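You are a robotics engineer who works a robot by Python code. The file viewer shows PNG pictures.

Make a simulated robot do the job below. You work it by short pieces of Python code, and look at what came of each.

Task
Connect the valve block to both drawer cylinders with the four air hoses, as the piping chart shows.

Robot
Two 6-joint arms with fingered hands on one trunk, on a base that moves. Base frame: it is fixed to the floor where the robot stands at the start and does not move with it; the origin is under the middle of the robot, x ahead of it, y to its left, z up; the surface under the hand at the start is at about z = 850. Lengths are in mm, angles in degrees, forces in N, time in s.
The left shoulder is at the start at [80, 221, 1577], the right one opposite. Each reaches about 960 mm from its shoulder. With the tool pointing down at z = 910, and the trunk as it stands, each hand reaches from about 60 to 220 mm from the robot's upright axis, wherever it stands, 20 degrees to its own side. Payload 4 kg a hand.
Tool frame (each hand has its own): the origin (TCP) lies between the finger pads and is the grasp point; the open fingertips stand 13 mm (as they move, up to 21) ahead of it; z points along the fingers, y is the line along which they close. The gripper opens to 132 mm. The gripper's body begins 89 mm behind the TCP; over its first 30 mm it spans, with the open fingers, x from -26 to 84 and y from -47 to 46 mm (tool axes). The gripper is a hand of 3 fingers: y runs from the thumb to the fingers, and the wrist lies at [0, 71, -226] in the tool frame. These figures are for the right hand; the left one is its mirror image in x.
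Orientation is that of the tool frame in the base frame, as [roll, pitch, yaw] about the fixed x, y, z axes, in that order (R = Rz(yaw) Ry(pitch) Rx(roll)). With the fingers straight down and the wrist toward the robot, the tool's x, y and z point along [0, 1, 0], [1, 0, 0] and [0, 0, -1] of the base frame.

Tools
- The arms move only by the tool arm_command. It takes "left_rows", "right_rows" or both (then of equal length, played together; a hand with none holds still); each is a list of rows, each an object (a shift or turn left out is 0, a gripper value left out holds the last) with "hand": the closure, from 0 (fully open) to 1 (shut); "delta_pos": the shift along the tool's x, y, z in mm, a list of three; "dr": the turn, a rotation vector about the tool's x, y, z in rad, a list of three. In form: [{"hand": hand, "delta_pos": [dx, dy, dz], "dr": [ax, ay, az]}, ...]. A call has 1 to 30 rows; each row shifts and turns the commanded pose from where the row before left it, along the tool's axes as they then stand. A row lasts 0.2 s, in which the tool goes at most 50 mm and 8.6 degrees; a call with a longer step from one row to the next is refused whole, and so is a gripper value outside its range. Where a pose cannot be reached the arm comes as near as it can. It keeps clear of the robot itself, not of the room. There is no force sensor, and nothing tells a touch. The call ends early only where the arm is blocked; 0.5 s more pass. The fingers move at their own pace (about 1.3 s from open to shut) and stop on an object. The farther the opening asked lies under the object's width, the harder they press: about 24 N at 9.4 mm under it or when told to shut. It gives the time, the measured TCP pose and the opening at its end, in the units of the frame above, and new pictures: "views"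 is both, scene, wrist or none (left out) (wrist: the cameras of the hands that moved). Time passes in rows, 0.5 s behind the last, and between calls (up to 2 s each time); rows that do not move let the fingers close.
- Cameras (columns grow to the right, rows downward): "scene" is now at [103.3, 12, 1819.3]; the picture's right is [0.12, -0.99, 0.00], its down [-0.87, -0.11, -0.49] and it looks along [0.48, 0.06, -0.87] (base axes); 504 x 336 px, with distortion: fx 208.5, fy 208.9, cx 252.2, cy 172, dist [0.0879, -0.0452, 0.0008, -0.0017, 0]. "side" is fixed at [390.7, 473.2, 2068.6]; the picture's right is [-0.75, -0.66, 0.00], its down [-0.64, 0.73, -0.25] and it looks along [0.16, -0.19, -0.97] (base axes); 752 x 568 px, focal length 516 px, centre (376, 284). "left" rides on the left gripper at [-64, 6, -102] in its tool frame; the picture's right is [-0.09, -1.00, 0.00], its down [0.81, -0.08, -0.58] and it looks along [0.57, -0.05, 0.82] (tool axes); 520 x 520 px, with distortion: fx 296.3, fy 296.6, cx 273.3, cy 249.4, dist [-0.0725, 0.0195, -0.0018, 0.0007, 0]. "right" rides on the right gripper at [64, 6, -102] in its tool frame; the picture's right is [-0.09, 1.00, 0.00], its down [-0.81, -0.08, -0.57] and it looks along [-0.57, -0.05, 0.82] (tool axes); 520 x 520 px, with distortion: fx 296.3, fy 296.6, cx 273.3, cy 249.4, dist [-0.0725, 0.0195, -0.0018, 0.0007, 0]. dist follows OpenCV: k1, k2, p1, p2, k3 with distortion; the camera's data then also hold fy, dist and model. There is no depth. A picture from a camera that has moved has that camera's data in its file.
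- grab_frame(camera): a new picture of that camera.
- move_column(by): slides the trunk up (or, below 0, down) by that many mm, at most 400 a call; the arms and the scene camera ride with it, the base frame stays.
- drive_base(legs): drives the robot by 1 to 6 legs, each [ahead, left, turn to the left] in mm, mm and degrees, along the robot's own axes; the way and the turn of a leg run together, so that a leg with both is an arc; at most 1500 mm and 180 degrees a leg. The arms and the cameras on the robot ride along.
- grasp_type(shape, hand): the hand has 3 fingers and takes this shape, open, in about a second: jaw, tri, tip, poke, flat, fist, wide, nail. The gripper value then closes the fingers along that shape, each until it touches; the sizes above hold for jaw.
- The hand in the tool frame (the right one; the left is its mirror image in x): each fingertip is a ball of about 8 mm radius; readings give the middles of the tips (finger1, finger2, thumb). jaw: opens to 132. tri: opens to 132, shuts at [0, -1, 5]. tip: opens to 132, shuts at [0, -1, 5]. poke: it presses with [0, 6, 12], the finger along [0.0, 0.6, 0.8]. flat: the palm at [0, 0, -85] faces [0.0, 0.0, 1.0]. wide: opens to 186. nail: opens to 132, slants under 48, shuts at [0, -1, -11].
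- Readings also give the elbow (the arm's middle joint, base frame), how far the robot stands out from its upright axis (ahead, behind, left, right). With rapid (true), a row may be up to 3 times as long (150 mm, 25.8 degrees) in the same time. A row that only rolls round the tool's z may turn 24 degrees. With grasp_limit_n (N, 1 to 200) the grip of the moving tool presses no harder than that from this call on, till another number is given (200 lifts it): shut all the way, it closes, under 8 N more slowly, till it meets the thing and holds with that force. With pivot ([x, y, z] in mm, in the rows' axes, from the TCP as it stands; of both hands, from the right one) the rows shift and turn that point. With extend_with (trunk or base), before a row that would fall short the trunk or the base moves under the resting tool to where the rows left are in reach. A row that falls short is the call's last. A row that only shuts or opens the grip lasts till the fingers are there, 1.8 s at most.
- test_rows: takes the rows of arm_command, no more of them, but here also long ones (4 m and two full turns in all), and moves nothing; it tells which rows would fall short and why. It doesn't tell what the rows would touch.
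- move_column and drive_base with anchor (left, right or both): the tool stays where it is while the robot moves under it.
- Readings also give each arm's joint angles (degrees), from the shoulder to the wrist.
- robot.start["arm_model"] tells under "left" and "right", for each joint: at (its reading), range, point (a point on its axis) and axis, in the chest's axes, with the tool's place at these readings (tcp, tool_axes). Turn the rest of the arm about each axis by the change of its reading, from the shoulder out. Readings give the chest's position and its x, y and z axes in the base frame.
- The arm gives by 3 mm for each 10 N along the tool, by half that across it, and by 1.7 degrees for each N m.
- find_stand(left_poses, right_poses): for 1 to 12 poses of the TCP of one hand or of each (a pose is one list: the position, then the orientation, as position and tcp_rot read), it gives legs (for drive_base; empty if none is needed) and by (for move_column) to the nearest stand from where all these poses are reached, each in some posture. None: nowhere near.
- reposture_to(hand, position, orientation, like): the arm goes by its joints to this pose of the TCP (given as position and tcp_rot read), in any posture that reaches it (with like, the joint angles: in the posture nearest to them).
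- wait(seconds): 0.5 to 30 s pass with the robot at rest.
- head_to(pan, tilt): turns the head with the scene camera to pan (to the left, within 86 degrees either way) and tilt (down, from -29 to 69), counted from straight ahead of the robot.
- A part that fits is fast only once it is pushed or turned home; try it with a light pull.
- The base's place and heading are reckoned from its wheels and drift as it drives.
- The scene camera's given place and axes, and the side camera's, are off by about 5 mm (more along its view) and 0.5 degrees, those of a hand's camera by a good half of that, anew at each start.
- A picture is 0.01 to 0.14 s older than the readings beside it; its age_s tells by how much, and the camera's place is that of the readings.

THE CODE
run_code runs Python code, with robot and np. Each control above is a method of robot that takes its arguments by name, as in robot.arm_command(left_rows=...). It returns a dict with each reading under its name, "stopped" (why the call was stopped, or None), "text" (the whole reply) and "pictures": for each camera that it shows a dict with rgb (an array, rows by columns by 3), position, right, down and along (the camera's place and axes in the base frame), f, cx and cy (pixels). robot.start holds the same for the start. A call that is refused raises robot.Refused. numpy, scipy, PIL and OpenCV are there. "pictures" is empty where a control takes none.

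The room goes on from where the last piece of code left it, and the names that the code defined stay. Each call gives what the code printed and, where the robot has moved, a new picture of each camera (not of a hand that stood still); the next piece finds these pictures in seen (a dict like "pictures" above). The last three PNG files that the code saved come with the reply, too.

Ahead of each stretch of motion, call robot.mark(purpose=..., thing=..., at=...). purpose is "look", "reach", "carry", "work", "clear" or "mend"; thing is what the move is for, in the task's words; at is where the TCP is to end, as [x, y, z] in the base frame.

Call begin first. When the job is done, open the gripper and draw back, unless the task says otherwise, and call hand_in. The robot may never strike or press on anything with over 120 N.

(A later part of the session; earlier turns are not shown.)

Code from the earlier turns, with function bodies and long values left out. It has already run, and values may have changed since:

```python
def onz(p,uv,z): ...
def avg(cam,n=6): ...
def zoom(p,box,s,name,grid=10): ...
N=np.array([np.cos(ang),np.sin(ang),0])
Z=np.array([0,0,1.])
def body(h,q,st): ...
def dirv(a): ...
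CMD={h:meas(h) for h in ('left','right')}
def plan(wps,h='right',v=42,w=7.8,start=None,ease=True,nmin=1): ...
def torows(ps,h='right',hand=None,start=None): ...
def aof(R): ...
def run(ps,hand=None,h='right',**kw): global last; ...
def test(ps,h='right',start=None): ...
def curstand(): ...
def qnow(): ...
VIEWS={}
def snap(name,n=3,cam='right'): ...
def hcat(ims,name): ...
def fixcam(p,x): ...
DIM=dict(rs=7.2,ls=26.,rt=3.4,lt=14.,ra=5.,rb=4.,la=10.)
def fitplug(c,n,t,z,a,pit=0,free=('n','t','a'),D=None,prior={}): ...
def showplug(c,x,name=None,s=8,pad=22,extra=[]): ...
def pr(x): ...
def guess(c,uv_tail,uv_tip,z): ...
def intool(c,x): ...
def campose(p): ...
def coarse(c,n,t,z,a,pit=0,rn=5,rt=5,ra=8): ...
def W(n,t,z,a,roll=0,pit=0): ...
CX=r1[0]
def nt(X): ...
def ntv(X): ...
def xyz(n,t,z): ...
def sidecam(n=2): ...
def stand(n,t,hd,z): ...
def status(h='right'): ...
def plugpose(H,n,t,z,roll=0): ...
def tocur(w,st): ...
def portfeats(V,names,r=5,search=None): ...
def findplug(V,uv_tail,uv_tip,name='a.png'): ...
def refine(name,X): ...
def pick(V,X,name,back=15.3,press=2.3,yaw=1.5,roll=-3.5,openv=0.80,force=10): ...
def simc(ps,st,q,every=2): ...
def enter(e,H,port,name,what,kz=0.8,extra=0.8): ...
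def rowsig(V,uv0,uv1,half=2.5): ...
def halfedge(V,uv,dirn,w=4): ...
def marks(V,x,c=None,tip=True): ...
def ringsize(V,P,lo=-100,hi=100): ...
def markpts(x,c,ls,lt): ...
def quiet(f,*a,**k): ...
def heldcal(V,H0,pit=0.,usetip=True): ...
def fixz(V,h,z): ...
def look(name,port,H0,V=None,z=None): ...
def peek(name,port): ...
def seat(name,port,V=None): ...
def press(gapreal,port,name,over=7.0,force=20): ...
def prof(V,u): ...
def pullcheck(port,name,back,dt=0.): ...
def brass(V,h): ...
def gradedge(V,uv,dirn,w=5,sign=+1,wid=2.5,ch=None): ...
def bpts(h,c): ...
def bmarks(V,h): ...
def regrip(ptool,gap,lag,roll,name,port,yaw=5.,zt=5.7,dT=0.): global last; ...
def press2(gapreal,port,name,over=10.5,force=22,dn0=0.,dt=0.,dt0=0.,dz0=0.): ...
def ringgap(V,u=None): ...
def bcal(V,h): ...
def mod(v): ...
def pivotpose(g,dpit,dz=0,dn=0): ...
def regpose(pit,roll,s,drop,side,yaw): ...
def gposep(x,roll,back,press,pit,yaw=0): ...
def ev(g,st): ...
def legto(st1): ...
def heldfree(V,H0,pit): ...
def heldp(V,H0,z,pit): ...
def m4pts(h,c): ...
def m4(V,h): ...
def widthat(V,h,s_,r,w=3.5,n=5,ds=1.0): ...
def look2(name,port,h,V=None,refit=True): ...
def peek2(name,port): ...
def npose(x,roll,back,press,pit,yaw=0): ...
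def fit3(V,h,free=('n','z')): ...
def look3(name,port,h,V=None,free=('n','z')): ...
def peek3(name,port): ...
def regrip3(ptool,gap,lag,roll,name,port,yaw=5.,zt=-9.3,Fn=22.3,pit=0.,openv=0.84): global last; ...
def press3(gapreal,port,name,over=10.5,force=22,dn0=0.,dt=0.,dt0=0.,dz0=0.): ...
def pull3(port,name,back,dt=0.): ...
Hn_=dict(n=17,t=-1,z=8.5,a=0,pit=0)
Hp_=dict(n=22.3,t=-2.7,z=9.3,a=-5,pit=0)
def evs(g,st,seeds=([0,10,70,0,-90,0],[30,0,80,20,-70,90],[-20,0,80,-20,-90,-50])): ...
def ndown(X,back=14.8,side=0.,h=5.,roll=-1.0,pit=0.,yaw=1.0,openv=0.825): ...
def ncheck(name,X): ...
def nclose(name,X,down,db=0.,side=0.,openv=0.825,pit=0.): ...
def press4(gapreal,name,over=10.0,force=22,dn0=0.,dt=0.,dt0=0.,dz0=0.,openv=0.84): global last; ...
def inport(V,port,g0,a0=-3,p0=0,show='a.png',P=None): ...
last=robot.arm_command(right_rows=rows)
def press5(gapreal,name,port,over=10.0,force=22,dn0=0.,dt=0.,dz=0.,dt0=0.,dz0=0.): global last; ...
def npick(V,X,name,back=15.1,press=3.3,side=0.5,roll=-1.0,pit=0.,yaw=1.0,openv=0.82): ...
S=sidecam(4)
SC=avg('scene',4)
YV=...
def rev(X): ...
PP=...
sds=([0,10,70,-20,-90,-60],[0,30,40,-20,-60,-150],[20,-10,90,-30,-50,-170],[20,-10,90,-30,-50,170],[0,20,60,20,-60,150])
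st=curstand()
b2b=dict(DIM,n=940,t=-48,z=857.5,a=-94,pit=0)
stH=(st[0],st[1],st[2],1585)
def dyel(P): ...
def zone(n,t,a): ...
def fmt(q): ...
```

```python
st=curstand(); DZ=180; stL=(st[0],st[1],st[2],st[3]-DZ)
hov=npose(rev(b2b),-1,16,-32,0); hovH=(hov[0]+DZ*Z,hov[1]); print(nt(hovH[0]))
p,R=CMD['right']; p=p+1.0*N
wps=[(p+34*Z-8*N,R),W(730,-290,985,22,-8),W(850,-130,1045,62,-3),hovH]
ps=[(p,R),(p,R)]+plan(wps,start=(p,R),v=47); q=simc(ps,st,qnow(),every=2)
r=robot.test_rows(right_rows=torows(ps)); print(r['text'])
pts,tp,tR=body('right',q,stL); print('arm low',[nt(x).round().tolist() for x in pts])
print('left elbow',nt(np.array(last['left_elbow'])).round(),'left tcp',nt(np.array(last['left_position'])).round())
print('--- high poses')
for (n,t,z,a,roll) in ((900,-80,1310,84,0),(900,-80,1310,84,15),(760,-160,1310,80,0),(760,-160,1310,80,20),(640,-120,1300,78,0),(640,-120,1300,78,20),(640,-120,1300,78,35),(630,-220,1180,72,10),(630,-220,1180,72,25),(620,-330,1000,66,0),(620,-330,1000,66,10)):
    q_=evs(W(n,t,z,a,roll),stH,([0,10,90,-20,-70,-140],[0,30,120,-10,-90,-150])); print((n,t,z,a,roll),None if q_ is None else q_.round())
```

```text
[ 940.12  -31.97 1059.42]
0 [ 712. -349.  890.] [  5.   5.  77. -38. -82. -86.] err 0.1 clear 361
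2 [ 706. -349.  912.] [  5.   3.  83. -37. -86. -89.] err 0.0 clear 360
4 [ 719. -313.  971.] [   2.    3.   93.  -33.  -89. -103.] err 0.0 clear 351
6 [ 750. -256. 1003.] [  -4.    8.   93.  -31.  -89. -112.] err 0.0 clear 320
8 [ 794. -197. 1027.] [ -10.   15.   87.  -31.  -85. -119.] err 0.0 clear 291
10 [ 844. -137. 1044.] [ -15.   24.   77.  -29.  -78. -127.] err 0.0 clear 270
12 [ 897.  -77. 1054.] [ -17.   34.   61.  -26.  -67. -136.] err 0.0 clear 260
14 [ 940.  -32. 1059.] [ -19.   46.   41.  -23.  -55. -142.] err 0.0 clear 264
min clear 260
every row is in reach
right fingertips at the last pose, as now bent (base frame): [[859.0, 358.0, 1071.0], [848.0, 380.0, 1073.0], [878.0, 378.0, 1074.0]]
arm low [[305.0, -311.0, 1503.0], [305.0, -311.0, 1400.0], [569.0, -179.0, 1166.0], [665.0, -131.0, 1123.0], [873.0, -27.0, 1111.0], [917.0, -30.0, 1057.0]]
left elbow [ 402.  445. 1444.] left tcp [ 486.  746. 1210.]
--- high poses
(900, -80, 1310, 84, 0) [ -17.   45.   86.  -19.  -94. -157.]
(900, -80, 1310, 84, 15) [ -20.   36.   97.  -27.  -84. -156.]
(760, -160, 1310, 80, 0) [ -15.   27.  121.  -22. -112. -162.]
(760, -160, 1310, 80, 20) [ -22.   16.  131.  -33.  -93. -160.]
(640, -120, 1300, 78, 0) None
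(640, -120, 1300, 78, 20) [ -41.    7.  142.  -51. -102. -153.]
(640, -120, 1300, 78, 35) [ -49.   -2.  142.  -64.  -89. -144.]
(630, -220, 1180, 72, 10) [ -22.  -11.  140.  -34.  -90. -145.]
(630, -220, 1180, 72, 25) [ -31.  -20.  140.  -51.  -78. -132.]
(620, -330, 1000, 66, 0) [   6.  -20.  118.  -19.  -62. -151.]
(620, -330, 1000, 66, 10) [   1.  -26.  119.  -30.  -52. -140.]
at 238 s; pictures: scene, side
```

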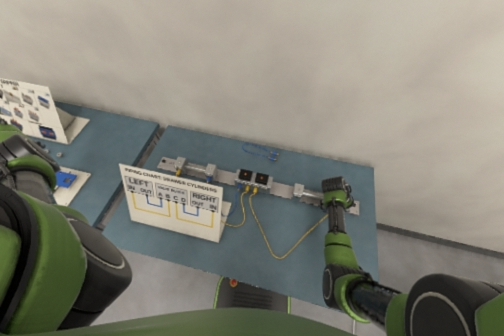

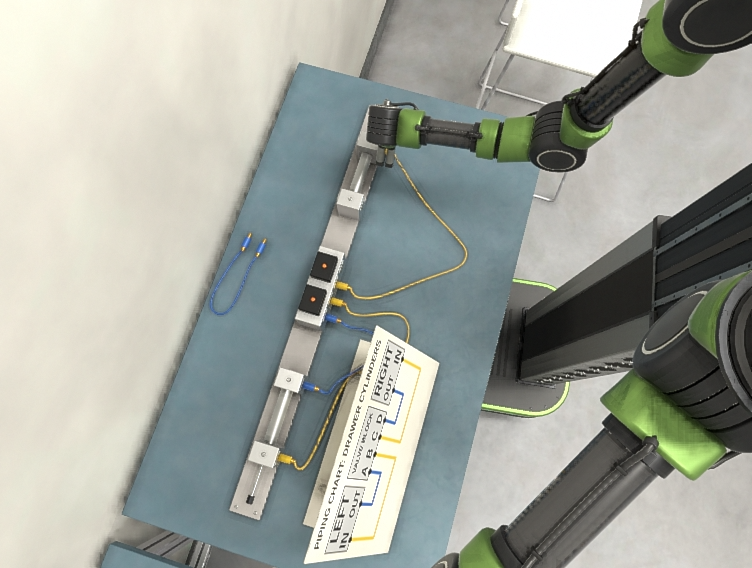

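```python
import inspect,time
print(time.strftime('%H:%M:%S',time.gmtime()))
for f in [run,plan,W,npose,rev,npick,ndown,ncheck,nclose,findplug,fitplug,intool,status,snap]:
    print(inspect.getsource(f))
print(len(ps)); status(last)
```

```text
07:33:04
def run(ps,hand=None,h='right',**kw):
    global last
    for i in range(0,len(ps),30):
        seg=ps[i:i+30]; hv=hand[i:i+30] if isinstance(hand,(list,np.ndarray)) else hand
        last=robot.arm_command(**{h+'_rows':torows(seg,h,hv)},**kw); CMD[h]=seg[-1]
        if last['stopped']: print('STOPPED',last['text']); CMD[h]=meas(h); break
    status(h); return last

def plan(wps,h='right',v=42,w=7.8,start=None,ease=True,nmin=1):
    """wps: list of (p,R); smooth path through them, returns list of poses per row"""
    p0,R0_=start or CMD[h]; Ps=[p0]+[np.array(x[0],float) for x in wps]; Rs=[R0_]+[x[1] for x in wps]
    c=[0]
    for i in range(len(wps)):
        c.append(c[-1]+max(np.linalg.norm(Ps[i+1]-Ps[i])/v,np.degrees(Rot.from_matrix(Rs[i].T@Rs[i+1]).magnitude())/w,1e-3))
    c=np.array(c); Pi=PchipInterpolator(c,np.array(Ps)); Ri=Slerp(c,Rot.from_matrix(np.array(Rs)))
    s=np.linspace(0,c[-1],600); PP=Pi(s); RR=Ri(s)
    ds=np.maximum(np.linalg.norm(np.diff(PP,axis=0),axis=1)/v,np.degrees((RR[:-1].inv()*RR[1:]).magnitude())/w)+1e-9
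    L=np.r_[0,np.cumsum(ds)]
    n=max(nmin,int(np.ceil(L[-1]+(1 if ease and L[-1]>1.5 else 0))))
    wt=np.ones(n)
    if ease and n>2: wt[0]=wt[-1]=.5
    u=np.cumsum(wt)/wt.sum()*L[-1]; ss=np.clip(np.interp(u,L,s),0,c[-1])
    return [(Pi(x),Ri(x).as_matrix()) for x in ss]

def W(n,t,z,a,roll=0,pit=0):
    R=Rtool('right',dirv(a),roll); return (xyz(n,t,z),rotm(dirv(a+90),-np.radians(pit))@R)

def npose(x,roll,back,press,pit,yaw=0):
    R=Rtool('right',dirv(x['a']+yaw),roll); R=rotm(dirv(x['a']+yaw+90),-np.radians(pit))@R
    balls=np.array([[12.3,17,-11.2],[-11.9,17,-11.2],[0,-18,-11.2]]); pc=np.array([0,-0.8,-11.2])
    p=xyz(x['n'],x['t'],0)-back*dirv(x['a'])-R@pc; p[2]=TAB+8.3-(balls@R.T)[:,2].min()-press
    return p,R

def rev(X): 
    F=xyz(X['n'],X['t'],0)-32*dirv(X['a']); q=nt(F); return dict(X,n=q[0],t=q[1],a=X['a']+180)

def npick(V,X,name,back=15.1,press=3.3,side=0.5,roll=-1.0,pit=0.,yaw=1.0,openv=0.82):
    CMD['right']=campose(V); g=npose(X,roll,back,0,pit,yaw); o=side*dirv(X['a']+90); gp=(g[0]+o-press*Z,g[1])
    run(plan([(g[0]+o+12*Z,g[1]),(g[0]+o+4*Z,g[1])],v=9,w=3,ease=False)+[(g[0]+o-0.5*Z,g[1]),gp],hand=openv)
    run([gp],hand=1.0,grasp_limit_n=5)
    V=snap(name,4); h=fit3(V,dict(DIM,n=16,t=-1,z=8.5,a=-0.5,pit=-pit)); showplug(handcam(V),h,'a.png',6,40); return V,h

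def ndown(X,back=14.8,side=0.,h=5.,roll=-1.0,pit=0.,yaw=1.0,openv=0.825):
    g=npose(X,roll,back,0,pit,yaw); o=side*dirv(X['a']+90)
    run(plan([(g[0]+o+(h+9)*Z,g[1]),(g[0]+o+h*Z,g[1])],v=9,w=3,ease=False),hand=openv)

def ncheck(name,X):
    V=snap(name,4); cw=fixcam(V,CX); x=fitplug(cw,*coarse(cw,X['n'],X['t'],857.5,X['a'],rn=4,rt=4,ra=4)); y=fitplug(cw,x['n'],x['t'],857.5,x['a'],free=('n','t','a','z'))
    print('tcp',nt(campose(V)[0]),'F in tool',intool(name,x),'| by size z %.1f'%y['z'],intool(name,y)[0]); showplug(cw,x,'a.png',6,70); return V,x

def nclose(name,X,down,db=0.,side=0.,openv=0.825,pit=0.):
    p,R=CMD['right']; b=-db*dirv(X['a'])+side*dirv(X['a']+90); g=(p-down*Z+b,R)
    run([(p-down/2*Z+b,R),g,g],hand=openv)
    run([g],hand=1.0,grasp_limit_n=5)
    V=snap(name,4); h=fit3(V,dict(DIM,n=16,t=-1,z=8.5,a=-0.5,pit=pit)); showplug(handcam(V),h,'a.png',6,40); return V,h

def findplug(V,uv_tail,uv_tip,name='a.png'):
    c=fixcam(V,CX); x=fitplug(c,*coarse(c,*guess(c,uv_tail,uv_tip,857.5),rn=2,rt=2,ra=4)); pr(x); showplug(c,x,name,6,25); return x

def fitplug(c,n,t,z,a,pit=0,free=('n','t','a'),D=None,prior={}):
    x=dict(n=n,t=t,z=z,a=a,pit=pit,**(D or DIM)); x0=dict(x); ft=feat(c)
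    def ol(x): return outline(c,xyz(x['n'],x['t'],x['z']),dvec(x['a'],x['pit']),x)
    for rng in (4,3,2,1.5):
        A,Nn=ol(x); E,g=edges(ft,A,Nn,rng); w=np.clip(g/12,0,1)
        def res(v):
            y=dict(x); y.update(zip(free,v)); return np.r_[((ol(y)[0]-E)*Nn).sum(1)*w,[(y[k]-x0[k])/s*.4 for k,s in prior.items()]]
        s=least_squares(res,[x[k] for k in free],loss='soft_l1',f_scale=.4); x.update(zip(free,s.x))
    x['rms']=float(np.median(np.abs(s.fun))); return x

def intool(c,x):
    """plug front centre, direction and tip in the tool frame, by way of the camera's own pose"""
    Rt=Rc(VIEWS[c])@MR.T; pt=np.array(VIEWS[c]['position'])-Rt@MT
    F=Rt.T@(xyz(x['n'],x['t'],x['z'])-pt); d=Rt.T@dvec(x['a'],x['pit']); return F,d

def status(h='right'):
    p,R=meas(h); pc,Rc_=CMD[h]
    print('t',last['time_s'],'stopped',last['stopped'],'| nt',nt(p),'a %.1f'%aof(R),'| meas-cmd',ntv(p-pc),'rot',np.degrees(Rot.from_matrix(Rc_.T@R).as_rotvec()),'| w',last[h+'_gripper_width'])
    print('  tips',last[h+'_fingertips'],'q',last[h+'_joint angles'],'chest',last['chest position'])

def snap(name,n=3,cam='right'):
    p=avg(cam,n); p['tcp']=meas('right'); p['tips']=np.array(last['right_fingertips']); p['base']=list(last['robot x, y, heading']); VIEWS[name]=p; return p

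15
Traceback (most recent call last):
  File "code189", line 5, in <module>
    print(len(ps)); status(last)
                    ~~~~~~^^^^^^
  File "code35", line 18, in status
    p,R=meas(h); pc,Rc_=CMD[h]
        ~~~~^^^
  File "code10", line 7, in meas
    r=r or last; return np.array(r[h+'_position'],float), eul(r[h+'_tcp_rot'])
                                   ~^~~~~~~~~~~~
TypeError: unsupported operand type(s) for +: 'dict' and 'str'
at 238 s; pictures: none, as the robot has not moved
```

```python
status()
for p,R in ps: print(nt(p),'a %.1f'%aof(R), np.round(R[:,2],2))
print(nt(hovH[0]),aof(hovH[1]),b2b,DZ)
test(ps)
```

```text
t 238.2 stopped None | nt [ 711.43 -347.04  889.4 ] a 4.1 | meas-cmd [ 0.22  1.57 -0.81] rot [-0.21 -0.09  0.4 ] | w 8.6
  tips [[12.8, 9.7, -10.2], [-11.6, 10.9, -10.8], [0.4, -14.3, -12.4]] q [4.7, 3.8, 0.0, 77.7, -37.0, -82.2, -85.7] chest [229.6, -4.4, 1579.9]
[ 712.21 -348.61  890.21] a 4.5 [-0.02  0.05 -1.  ]
[ 712.21 -348.61  890.21] a 4.5 [-0.02  0.05 -1.  ]
[ 706.18 -349.15  911.53] a 4.5 [-0.02  0.05 -1.  ]
[ 707.03 -340.42  946.03] a 9.5 [-0.04  0.06 -1.  ]
[ 719.36 -312.76  970.83] a 16.6 [-0.08  0.08 -0.99]
[ 733.22 -283.53  988.79] a 23.8 [-0.1   0.09 -0.99]
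[ 749.79 -255.79 1003.36] a 31.1 [-0.1   0.07 -0.99]
[ 770.55 -226.85 1016.11] a 38.4 [-0.09  0.05 -0.99]
[ 794.14 -197.11 1027.05] a 45.7 [-0.08  0.04 -1.  ]
[ 819.19 -166.99 1036.19] a 53.0 [-0.07  0.02 -1.  ]
[ 844.34 -136.89 1043.55] a 60.3 [-0.06  0.01 -1.  ]
[ 869.51 -107.02 1049.48] a 67.6 [-0.04 -0.   -1.  ]
[ 896.68  -77.12 1054.5 ] a 75.0 [-0.03 -0.   -1.  ]
[ 925.38  -47.07 1058.2 ] a 82.3 [-0.02 -0.01 -1.  ]
[ 940.12  -31.97 1059.42] a 86.0 [-0.02 -0.01 -1.  ]
[ 940.12  -31.97 1059.42] 86.0 {'rs': 7.4, 'ls': 26.2, 'rt': 3.25, 'lt': 13.7, 'ra': 5.0, 'rb': 3.7, 'la': 10.0, 'n': 940, 't': -48, 'z': 857.5, 'a': -94, 'pit': 0} 180
every row is in reach
right fingertips at the last pose, as now bent (base frame): [[859.0, 358.0, 1071.0], [848.0, 380.0, 1073.0], [878.0, 378.0, 1074.0]]
at 238 s; pictures: scene, side
```

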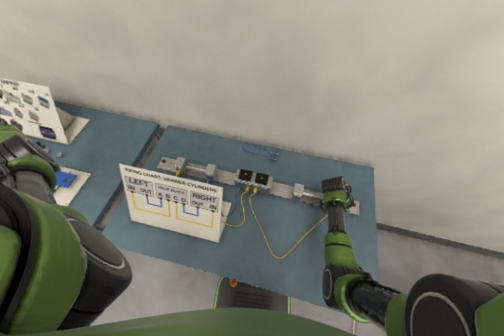

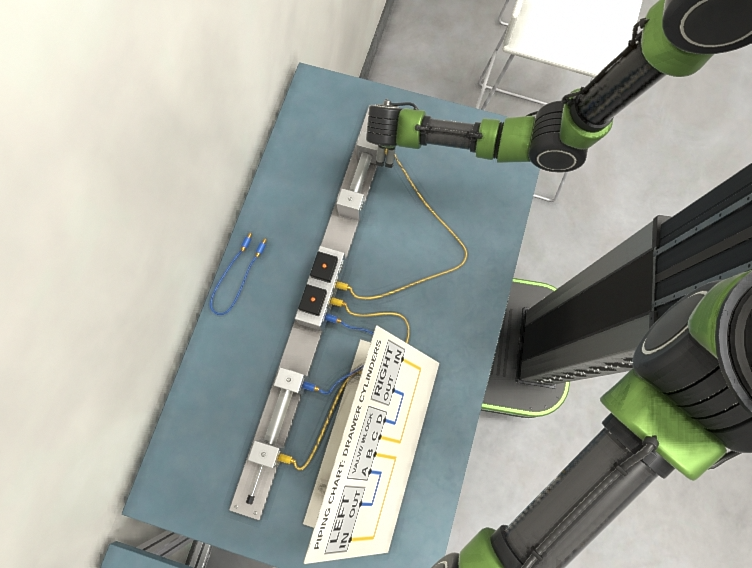

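```python
robot.mark(purpose='clear',thing='yellow hose plug in RIGHT IN',at=[float(v) for v in ps[3][0]])
run(ps[:4],hand=0.82)
robot.mark(purpose='reach',thing='plug of the second blue hose',at=[float(v) for v in hovH[0]-DZ*Z])
run(ps[4:],hand=0.82)
V=snap('b2hi',3)
print(last['text'])
```

```text
t 239.7 stopped None | nt [ 707.16 -339.7   948.6 ] a 9.4 | meas-cmd [0.13 0.73 2.57] rot [-0.27 -0.1   0.15] | w 23.5
  tips [[12.1, 19.5, -11.0], [-12.6, 19.7, -10.2], [0.0, -20.6, -12.4]] q [4.4, 1.0, 0.0, 90.8, -35.0, -87.8, -96.0] chest [228.0, -4.0, 1580.0]
t 242.4 stopped None | nt [ 941.36  -32.04 1060.6 ] a 85.8 | meas-cmd [ 1.24 -0.07  1.18] rot [ 0.   -0.    0.21] | w 23.5
  tips [[12.1, 19.5, -11.0], [-12.6, 19.7, -10.2], [0.0, -20.6, -12.4]] q [-19.1, 43.6, 0.0, 45.3, -22.8, -56.1, -141.9] chest [228.2, -3.5, 1579.1]
time_s: 242.4
left_position: [119.5, 881.2, 1209.5]
left_tcp_rot: [-179.9, 0.1, 123.0]
left_gripper_width: 131.7
left_shape: jaw
left_fingertips: [[-11.6, 73.1, 4.8], [11.7, 74.1, 4.6], [0.1, -75.6, 4.3]]
left_joint angles: [56.9, 62.7, 0.0, 33.1, -36.5, -115.3, -67.1]
left_elbow: [174.4, 571.5, 1442.6]
right_position: [864.4, 373.1, 1060.6]
right_tcp_rot: [179.0, 0.0, -68.8]
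right_gripper_width: 23.5
right_shape: nail
right_fingertips: [[12.1, 19.5, -11.0], [-12.6, 19.7, -10.2], [0.0, -20.6, -12.4]]
right_joint angles: [-19.1, 43.6, 0.0, 45.3, -22.8, -56.1, -141.9]
right_elbow: [590.2, 75.7, 1333.7]
right joints allow a turn about the tool's z of: [30.0, -20.0]
trunk travel left (down, up): [-833.0, 7.0]
robot x, y, heading: [224.6, -8.8, 33.0]
stands out: [820.0, 290.0, 859.0, 308.0]
chest position: [228.2, -3.5, 1579.1]
chest axes: [[0.8392, 0.5438, -0.0032], [-0.5438, 0.8392, -0.0024], [0.0014, 0.0037, 1.0]]
head pan, tilt: [6.9, 60.7]
at 242 s; pictures: scene, right, side
```

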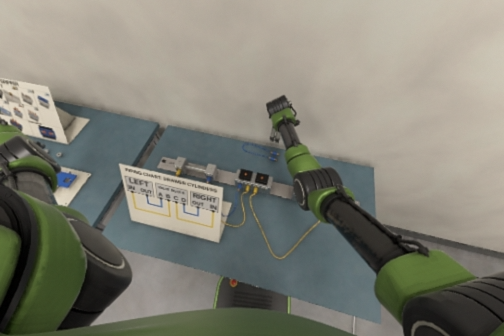

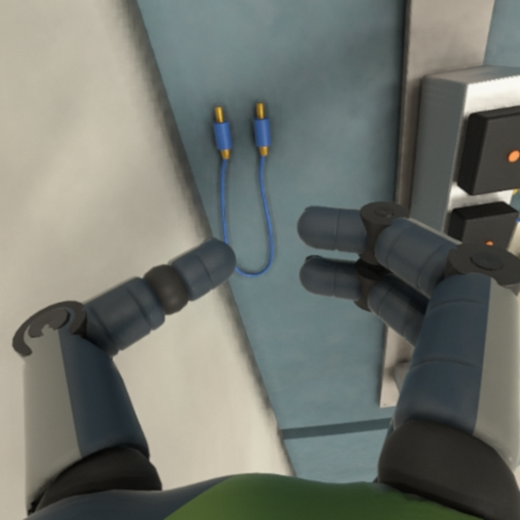

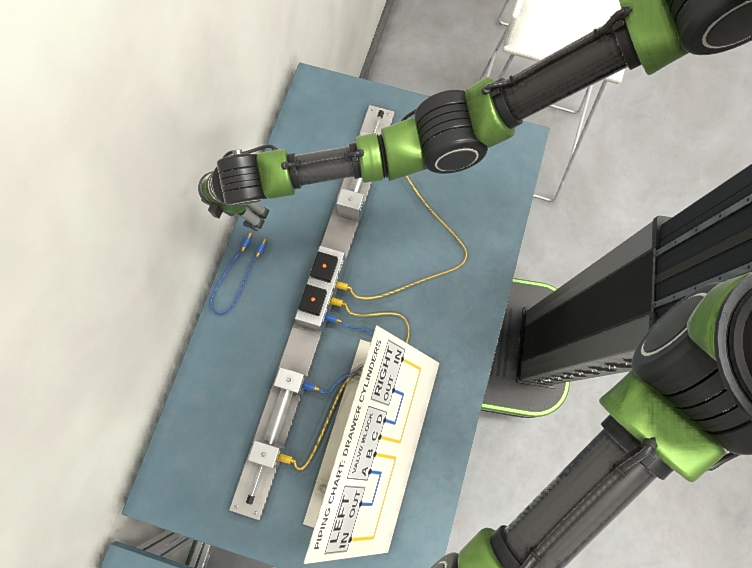

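```python
V=VIEWS['b2hi']
xb=findplug(V,(263,156),(261,104),'a.png')
xa=findplug(V,(226,159),(219,107),'b.png')
g=npose(rev(xb),-1,16,-24,0); print(nt(g[0]),aof(g[1]))
print(nt(CMD['right'][0]))
```

```text
{'n': 944.58, 't': -43.1, 'z': 857.5, 'a': -95.05, 'pit': 0.0, 'rs': 7.4, 'ls': 26.2, 'rt': 3.25, 'lt': 13.7, 'ra': 5.0, 'rb': 3.7, 'la': 10.0, 'rms': 0.21}
{'n': 984.27, 't': -46.83, 'z': 857.5, 'a': -95.15, 'pit': 0.0, 'rs': 7.4, 'ls': 26.2, 'rt': 3.25, 'lt': 13.7, 'ra': 5.0, 'rb': 3.7, 'la': 10.0, 'rms': 0.28}
[944.99 -27.08 871.42] 84.94980198762777
[ 940.12  -31.97 1059.42]
at 242 s; pictures: a.png, b.png
```

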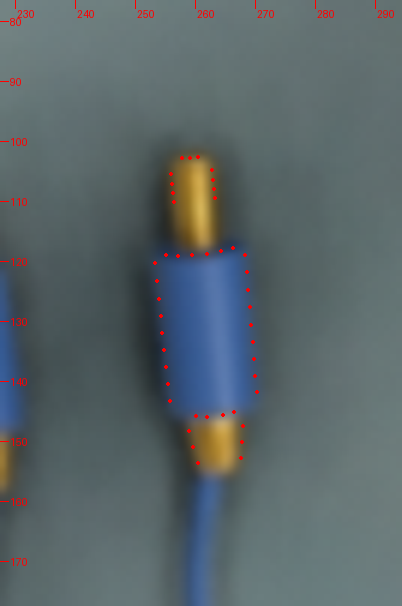

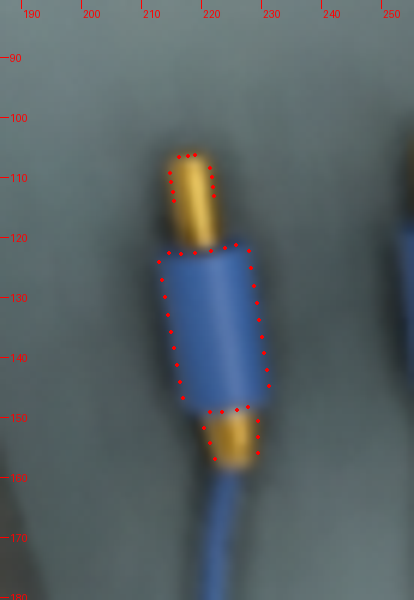

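```python
robot.mark(purpose='reach',thing='plug of the second blue hose',at=[float(v) for v in hovH[0]-DZ*Z])
last=robot.move_column(by=-DZ); CMD['right']=(CMD['right'][0]-DZ*Z,CMD['right'][1]); status()
V=snap('b2lo',4)
cw=fixcam(V,CX); x=fitplug(cw,*coarse(cw,xb['n'],xb['t'],857.5,xb['a'],rn=5,rt=5,ra=4)); pr(x); showplug(cw,x,'a.png',5,70)
y=fitplug(cw,x['n'],x['t'],857.5,x['a'],free=('n','t','a','z')); pr(y)
print(nt(campose(V)[0]),intool('b2lo',x))
```

```text
t 245.2 stopped None | nt [940.53 -33.08 882.2 ] a 85.7 | meas-cmd [ 0.41 -1.11  2.78] rot [ 0.1  -0.11  0.31] | w 23.5
  tips [[12.1, 19.5, -11.0], [-12.6, 19.7, -10.2], [0.0, -20.6, -12.4]] q [-19.1, 43.7, 0.0, 45.0, -22.9, -55.9, -141.7] chest [228.6, -4.0, 1402.2]
{'n': 945.28, 't': -42.93, 'z': 857.5, 'a': -95.43, 'pit': 0.0, 'rs': 7.4, 'ls': 26.2, 'rt': 3.25, 'lt': 13.7, 'ra': 5.0, 'rb': 3.7, 'la': 10.0, 'rms': 0.32}
{'n': 944.85, 't': -44.16, 'z': 860.58, 'a': -95.57, 'pit': 0.0, 'rs': 7.4, 'ls': 26.2, 'rt': 3.25, 'lt': 13.7, 'ra': 5.0, 'rb': 3.7, 'la': 10.0, 'rms': 0.23}
[940.17 -32.85 881.59] (array([ 9.7 , -6.23, 23.97]), array([ 1.  ,  0.02, -0.  ]))
at 245 s; pictures: scene, right, left, side, a.png
```

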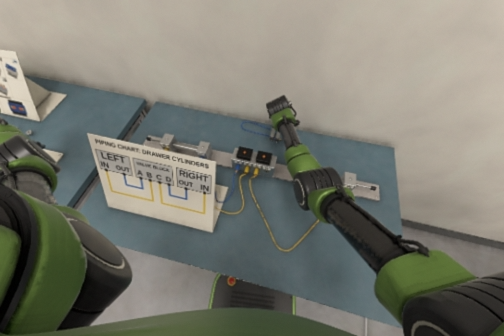

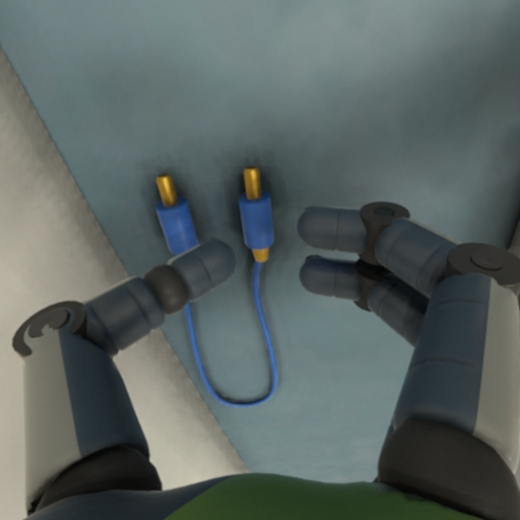

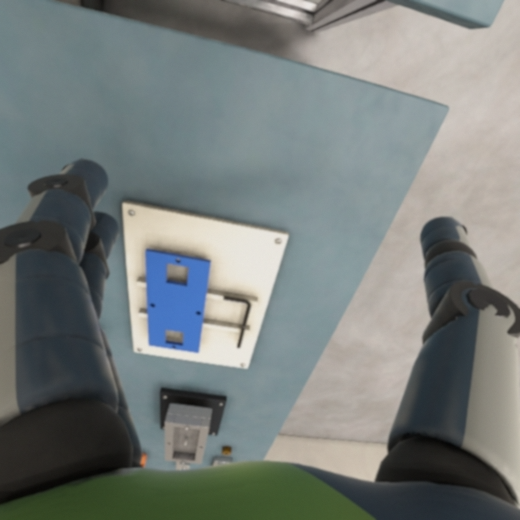

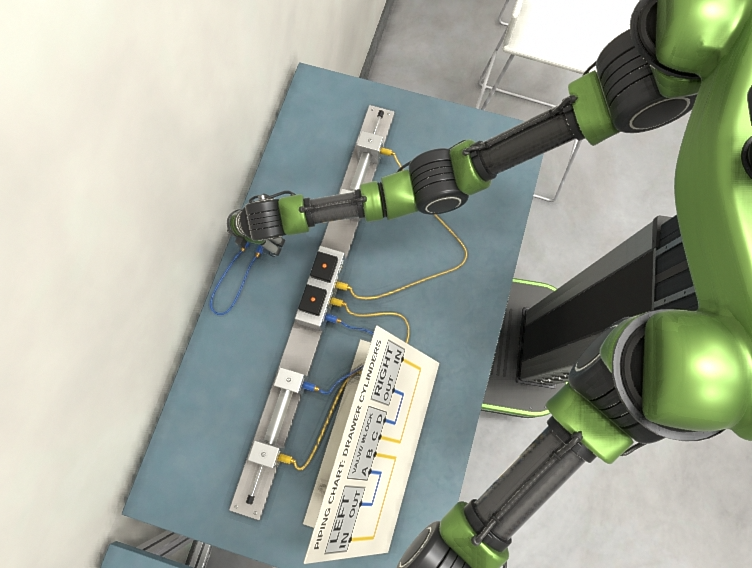

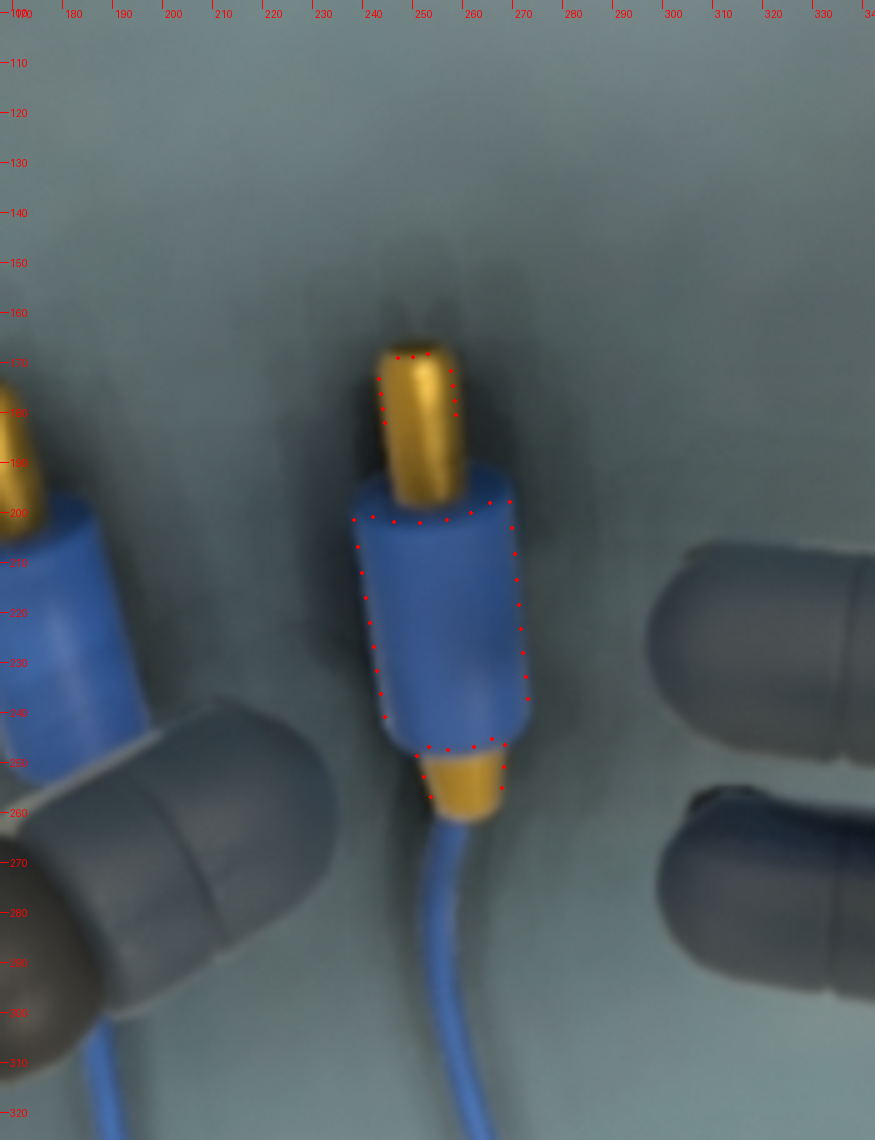

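```python
Xb=dict(x); Xr=rev(Xb)
CMD['right']=campose(V)
g=npose(Xr,-1,15.5,0,0,0.5); o=1.3*dirv(Xr['a']+90)
ps=plan([(g[0]+o+22*Z,g[1]),(g[0]+o+12*Z,g[1]),(g[0]+o+4*Z,g[1])],v=10,w=3,ease=False)
for p,R in ps: print(nt(p))
test(ps)
robot.mark(purpose='reach',thing='plug of the second blue hose',at=[float(v) for v in g[0]])
run(ps,hand=0.825)
V,x2=ncheck('b2d',Xb)
```

```text
[943.31 -28.16 875.62]
[944.56 -26.3  867.88]
[944.56 -26.3  859.65]
[944.56 -26.3  851.42]
every row is in reach
right fingertips at the last pose, as now bent (base frame): [[851.0, 362.0, 863.0], [842.0, 384.0, 863.0], [885.0, 387.0, 863.0]]
t 247.3 stopped None | nt [946.4  -26.57 852.6 ] a 85.2 | meas-cmd [ 1.84 -0.27  1.18] rot [ 0.    0.   -0.11] | w 23.4
  tips [[12.0, 19.3, -10.8], [-12.6, 19.7, -10.2], [0.0, -20.6, -12.4]] q [-19.4, 48.4, 0.0, 31.4, -26.3, -48.1, -136.0] chest [228.8, -3.6, 1402.1]
tcp [944.37 -27.01 851.92] F in tool (array([16.56, -0.97, -5.59]), array([1.  , 0.01, 0.  ])) | by size z 859.8 [17.61 -0.73 -7.94]
at 247 s; pictures: scene, right, side, a.png
```

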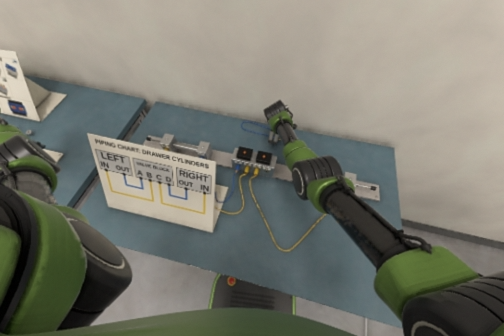

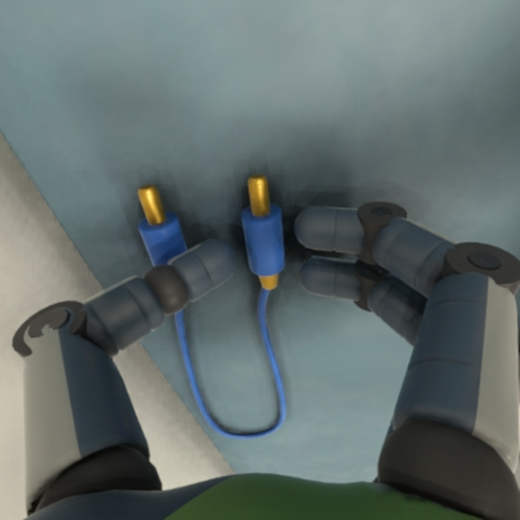

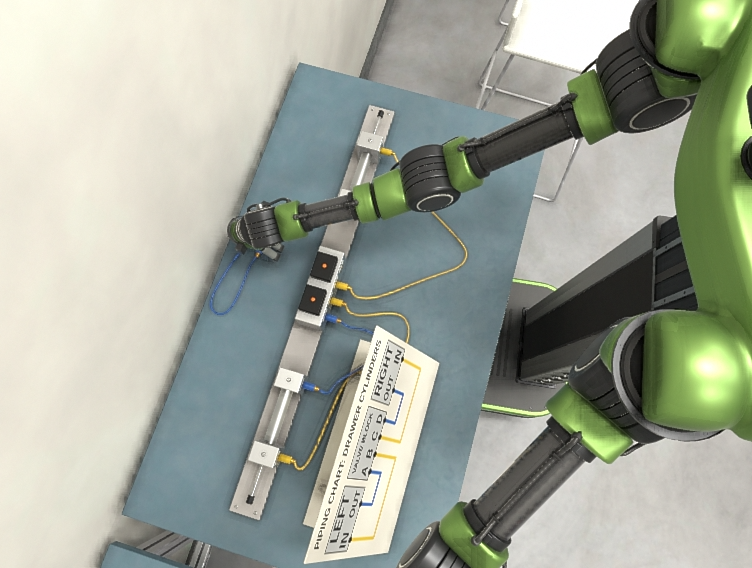

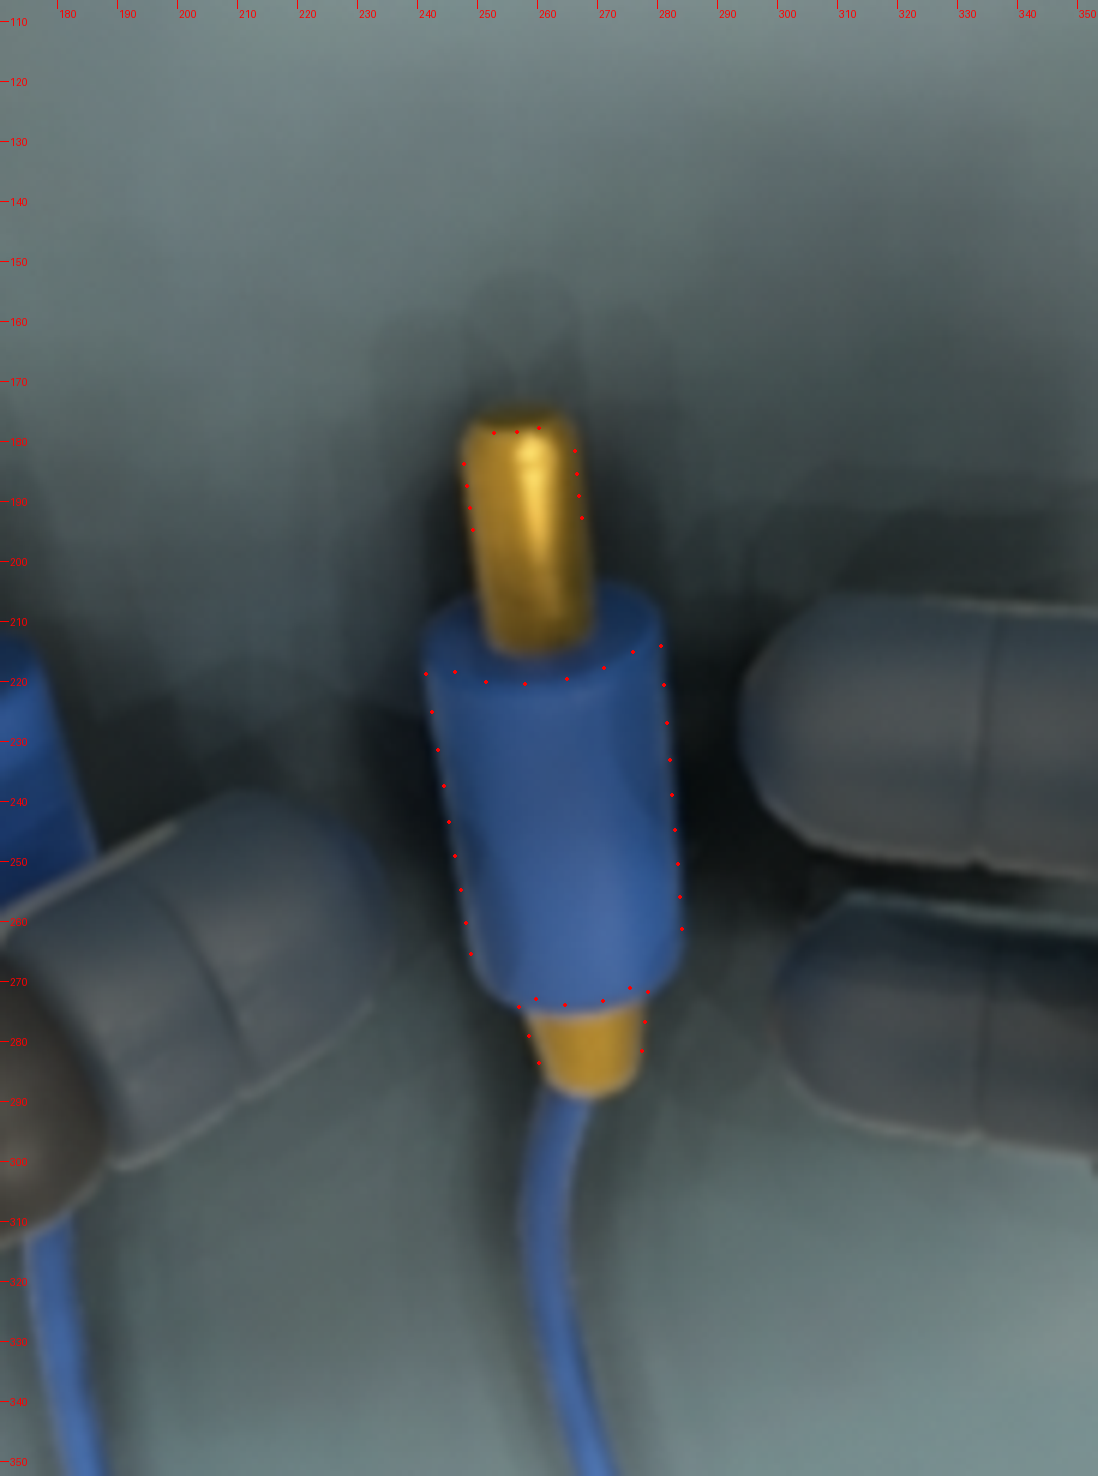

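```python
p,R=CMD['right']; b=-1.2*dirv(Xr['a'])+0.3*dirv(Xr['a']+90); g=(p-7*Z+b,R)
run([(p-3.5*Z+b,R),g,g],hand=0.825)
run([g],hand=1.0,grasp_limit_n=5)
V=snap('b2c',4)
cw=fixcam(V,CX); x3=fitplug(cw,*coarse(cw,x2['n'],x2['t'],857.5,x2['a'],rn=4,rt=4,ra=6)); pr(x3); showplug(cw,x3,'a.png',5,70)
print(nt(campose(V)[0]),intool('b2c',x3))
```

```text
t 248.0 stopped None | nt [946.23 -27.15 847.7 ] a 85.3 | meas-cmd [2.09 0.31 3.28] rot [ 0.3   0.   -0.21] | w 23.4
  tips [[12.0, 19.3, -10.8], [-12.6, 19.7, -10.2], [0.7, -19.8, -13.3]] q [-19.4, 49.3, 0.0, 28.7, -27.2, -46.3, -134.8] chest [228.1, -4.0, 1402.2]
t 249.2 stopped None | nt [946.82 -27.77 846.4 ] a 85.3 | meas-cmd [ 2.68 -0.3   1.98] rot [ 0.3   0.   -0.21] | w 11.7
  tips [[12.1, 13.1, -10.6], [-12.2, 12.7, -11.0], [0.2, -14.0, -13.3]] q [-19.4, 49.4, 0.0, 28.4, -27.4, -46.2, -134.7] chest [228.6, -3.9, 1402.1]
{'n': 946.72, 't': -42.58, 'z': 857.5, 'a': -91.59, 'pit': 0.0, 'rs': 7.4, 'ls': 26.2, 'rt': 3.25, 'lt': 13.7, 'ra': 5.0, 'rb': 3.7, 'la': 10.0, 'rms': 0.45}
[946.27 -26.4  846.96] (array([ 16.09,  -1.71, -10.55]), array([ 1.  , -0.06,  0.  ]))
at 249 s; pictures: scene, right, side, a.png
```

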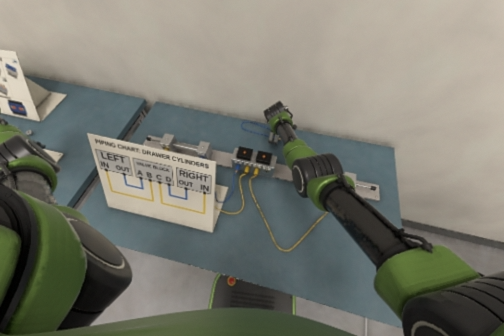

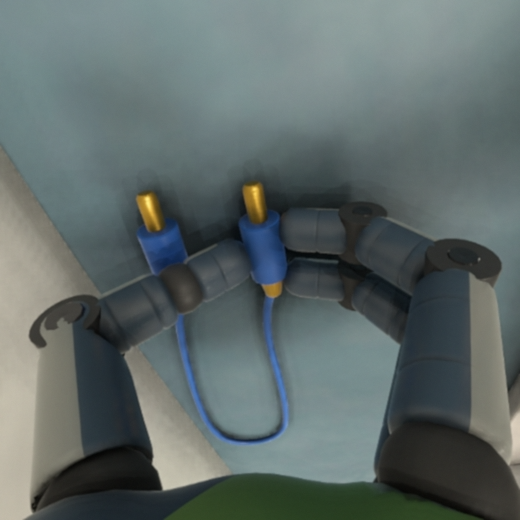

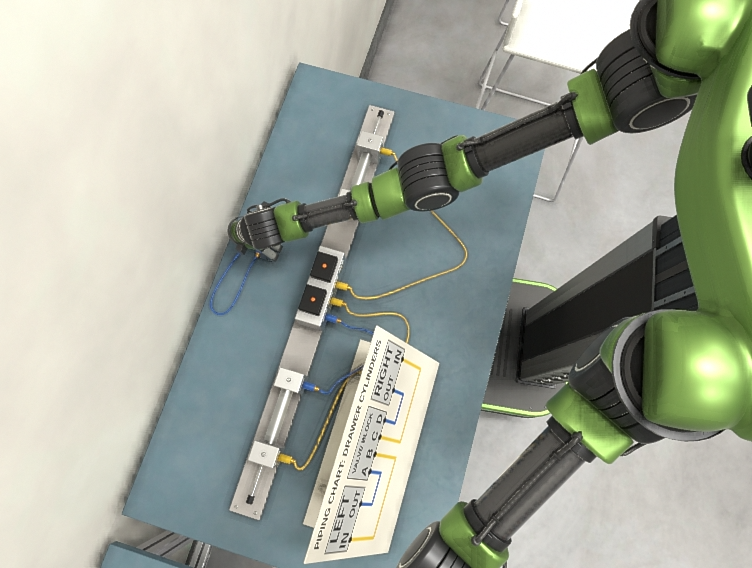

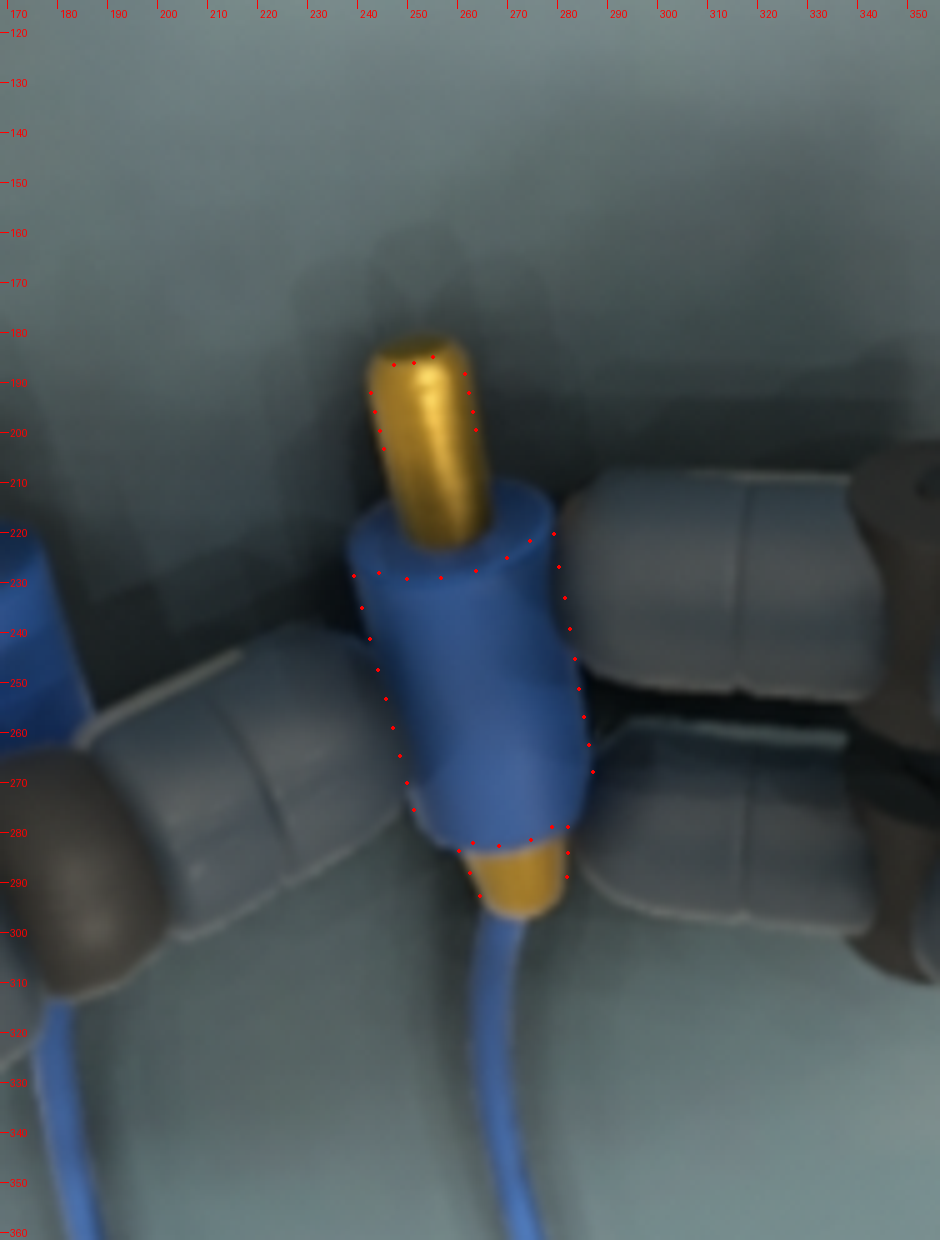

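```python
p0,R0=campose(V); CMD['right']=(p0-2*Z,R0)
top=W(905,-75,1125,85,0)
ps=[(p0+3*Z,R0),(p0+11*Z,R0),(p0+20*Z,R0)]+plan([(p0+80*Z,R0),top],v=34,start=(p0+20*Z,R0))
print(len(ps)); 
for p,R in ps: print(nt(p),'%.1f'%aof(R))
test(ps)
robot.mark(purpose='carry',thing='second blue hose, over the rail to the front of the ports',at=[float(v) for v in xyz(600,-430,848)])
run(ps,grasp_limit_n=12)
```

```text
12
[946.27 -26.4  849.96] 85.1
[946.27 -26.4  857.96] 85.1
[946.27 -26.4  866.96] 85.1
[946.27 -26.4  883.87] 85.1
[946.27 -26.4  917.7 ] 85.1
[945.55 -27.25 951.48] 85.1
[942.35 -31.02 984.93] 85.1
[ 936.9   -37.44 1017.67] 85.0
[ 929.55  -46.09 1049.52] 85.0
[ 920.65  -56.58 1080.41] 85.0
[ 910.48  -68.55 1110.36] 85.0
[ 905.  -75. 1125.] 85.0
every row is in reach
right fingertips at the last pose, as now bent (base frame): [[843.0, 301.0, 1136.0], [834.0, 323.0, 1136.0], [864.0, 321.0, 1138.0]]
t 252.6 stopped None | nt [ 903.85  -75.33 1125.9 ] a 85.3 | meas-cmd [-1.15 -0.33  0.9 ] rot [-0.6  -0.1  -0.29] | w 9.9
  tips [[11.9, 11.9, -10.5], [-12.2, 12.7, -11.0], [0.2, -14.0, -13.3]] q [-17.0, 44.3, 0.0, 86.4, -18.0, -94.6, -158.0] chest [228.7, -3.9, 1402.1]
at 253 s; pictures: scene, right, side
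```

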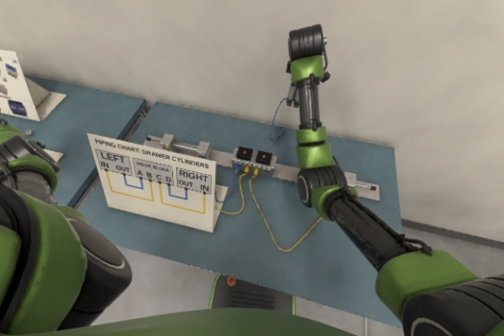

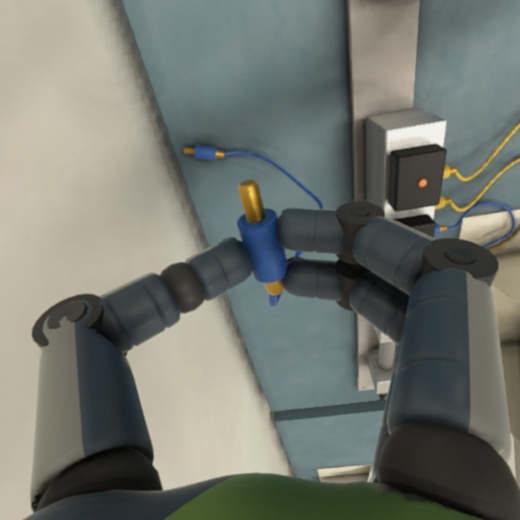

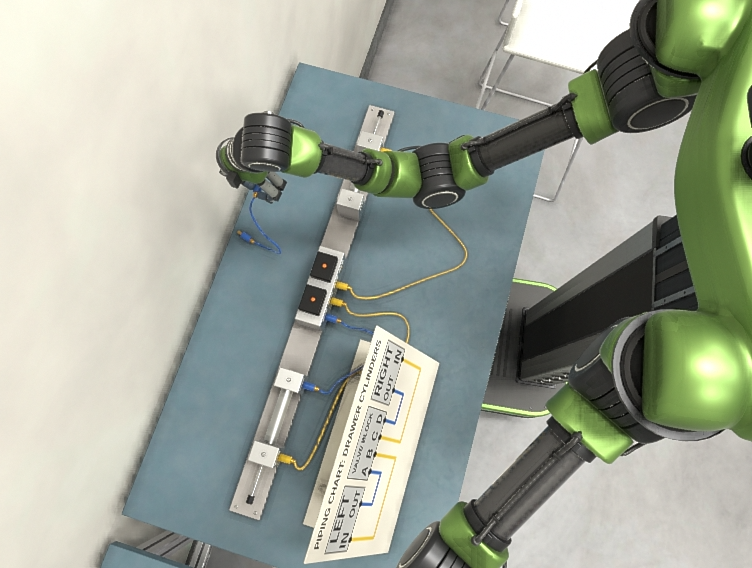

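```python
last=robot.move_column(by=183); CMD['right']=(CMD['right'][0]+183*Z,CMD['right'][1]); status()
print(last['trunk travel left (down, up)'])
V=snap('b2up',3)
```

```text
t 255.8 stopped None | nt [ 903.69  -75.91 1306.5 ] a 85.3 | meas-cmd [-1.31 -0.91 -1.5 ] rot [-0.6  -0.1  -0.29] | w 9.8
  tips [[11.9, 11.9, -10.5], [-12.2, 12.7, -11.0], [0.2, -14.0, -13.3]] q [-16.9, 44.5, 0.0, 86.3, -18.0, -94.7, -158.0] chest [229.3, -4.2, 1580.9]
[-836.0, 4.0]
at 256 s; pictures: scene, right, left, side
```

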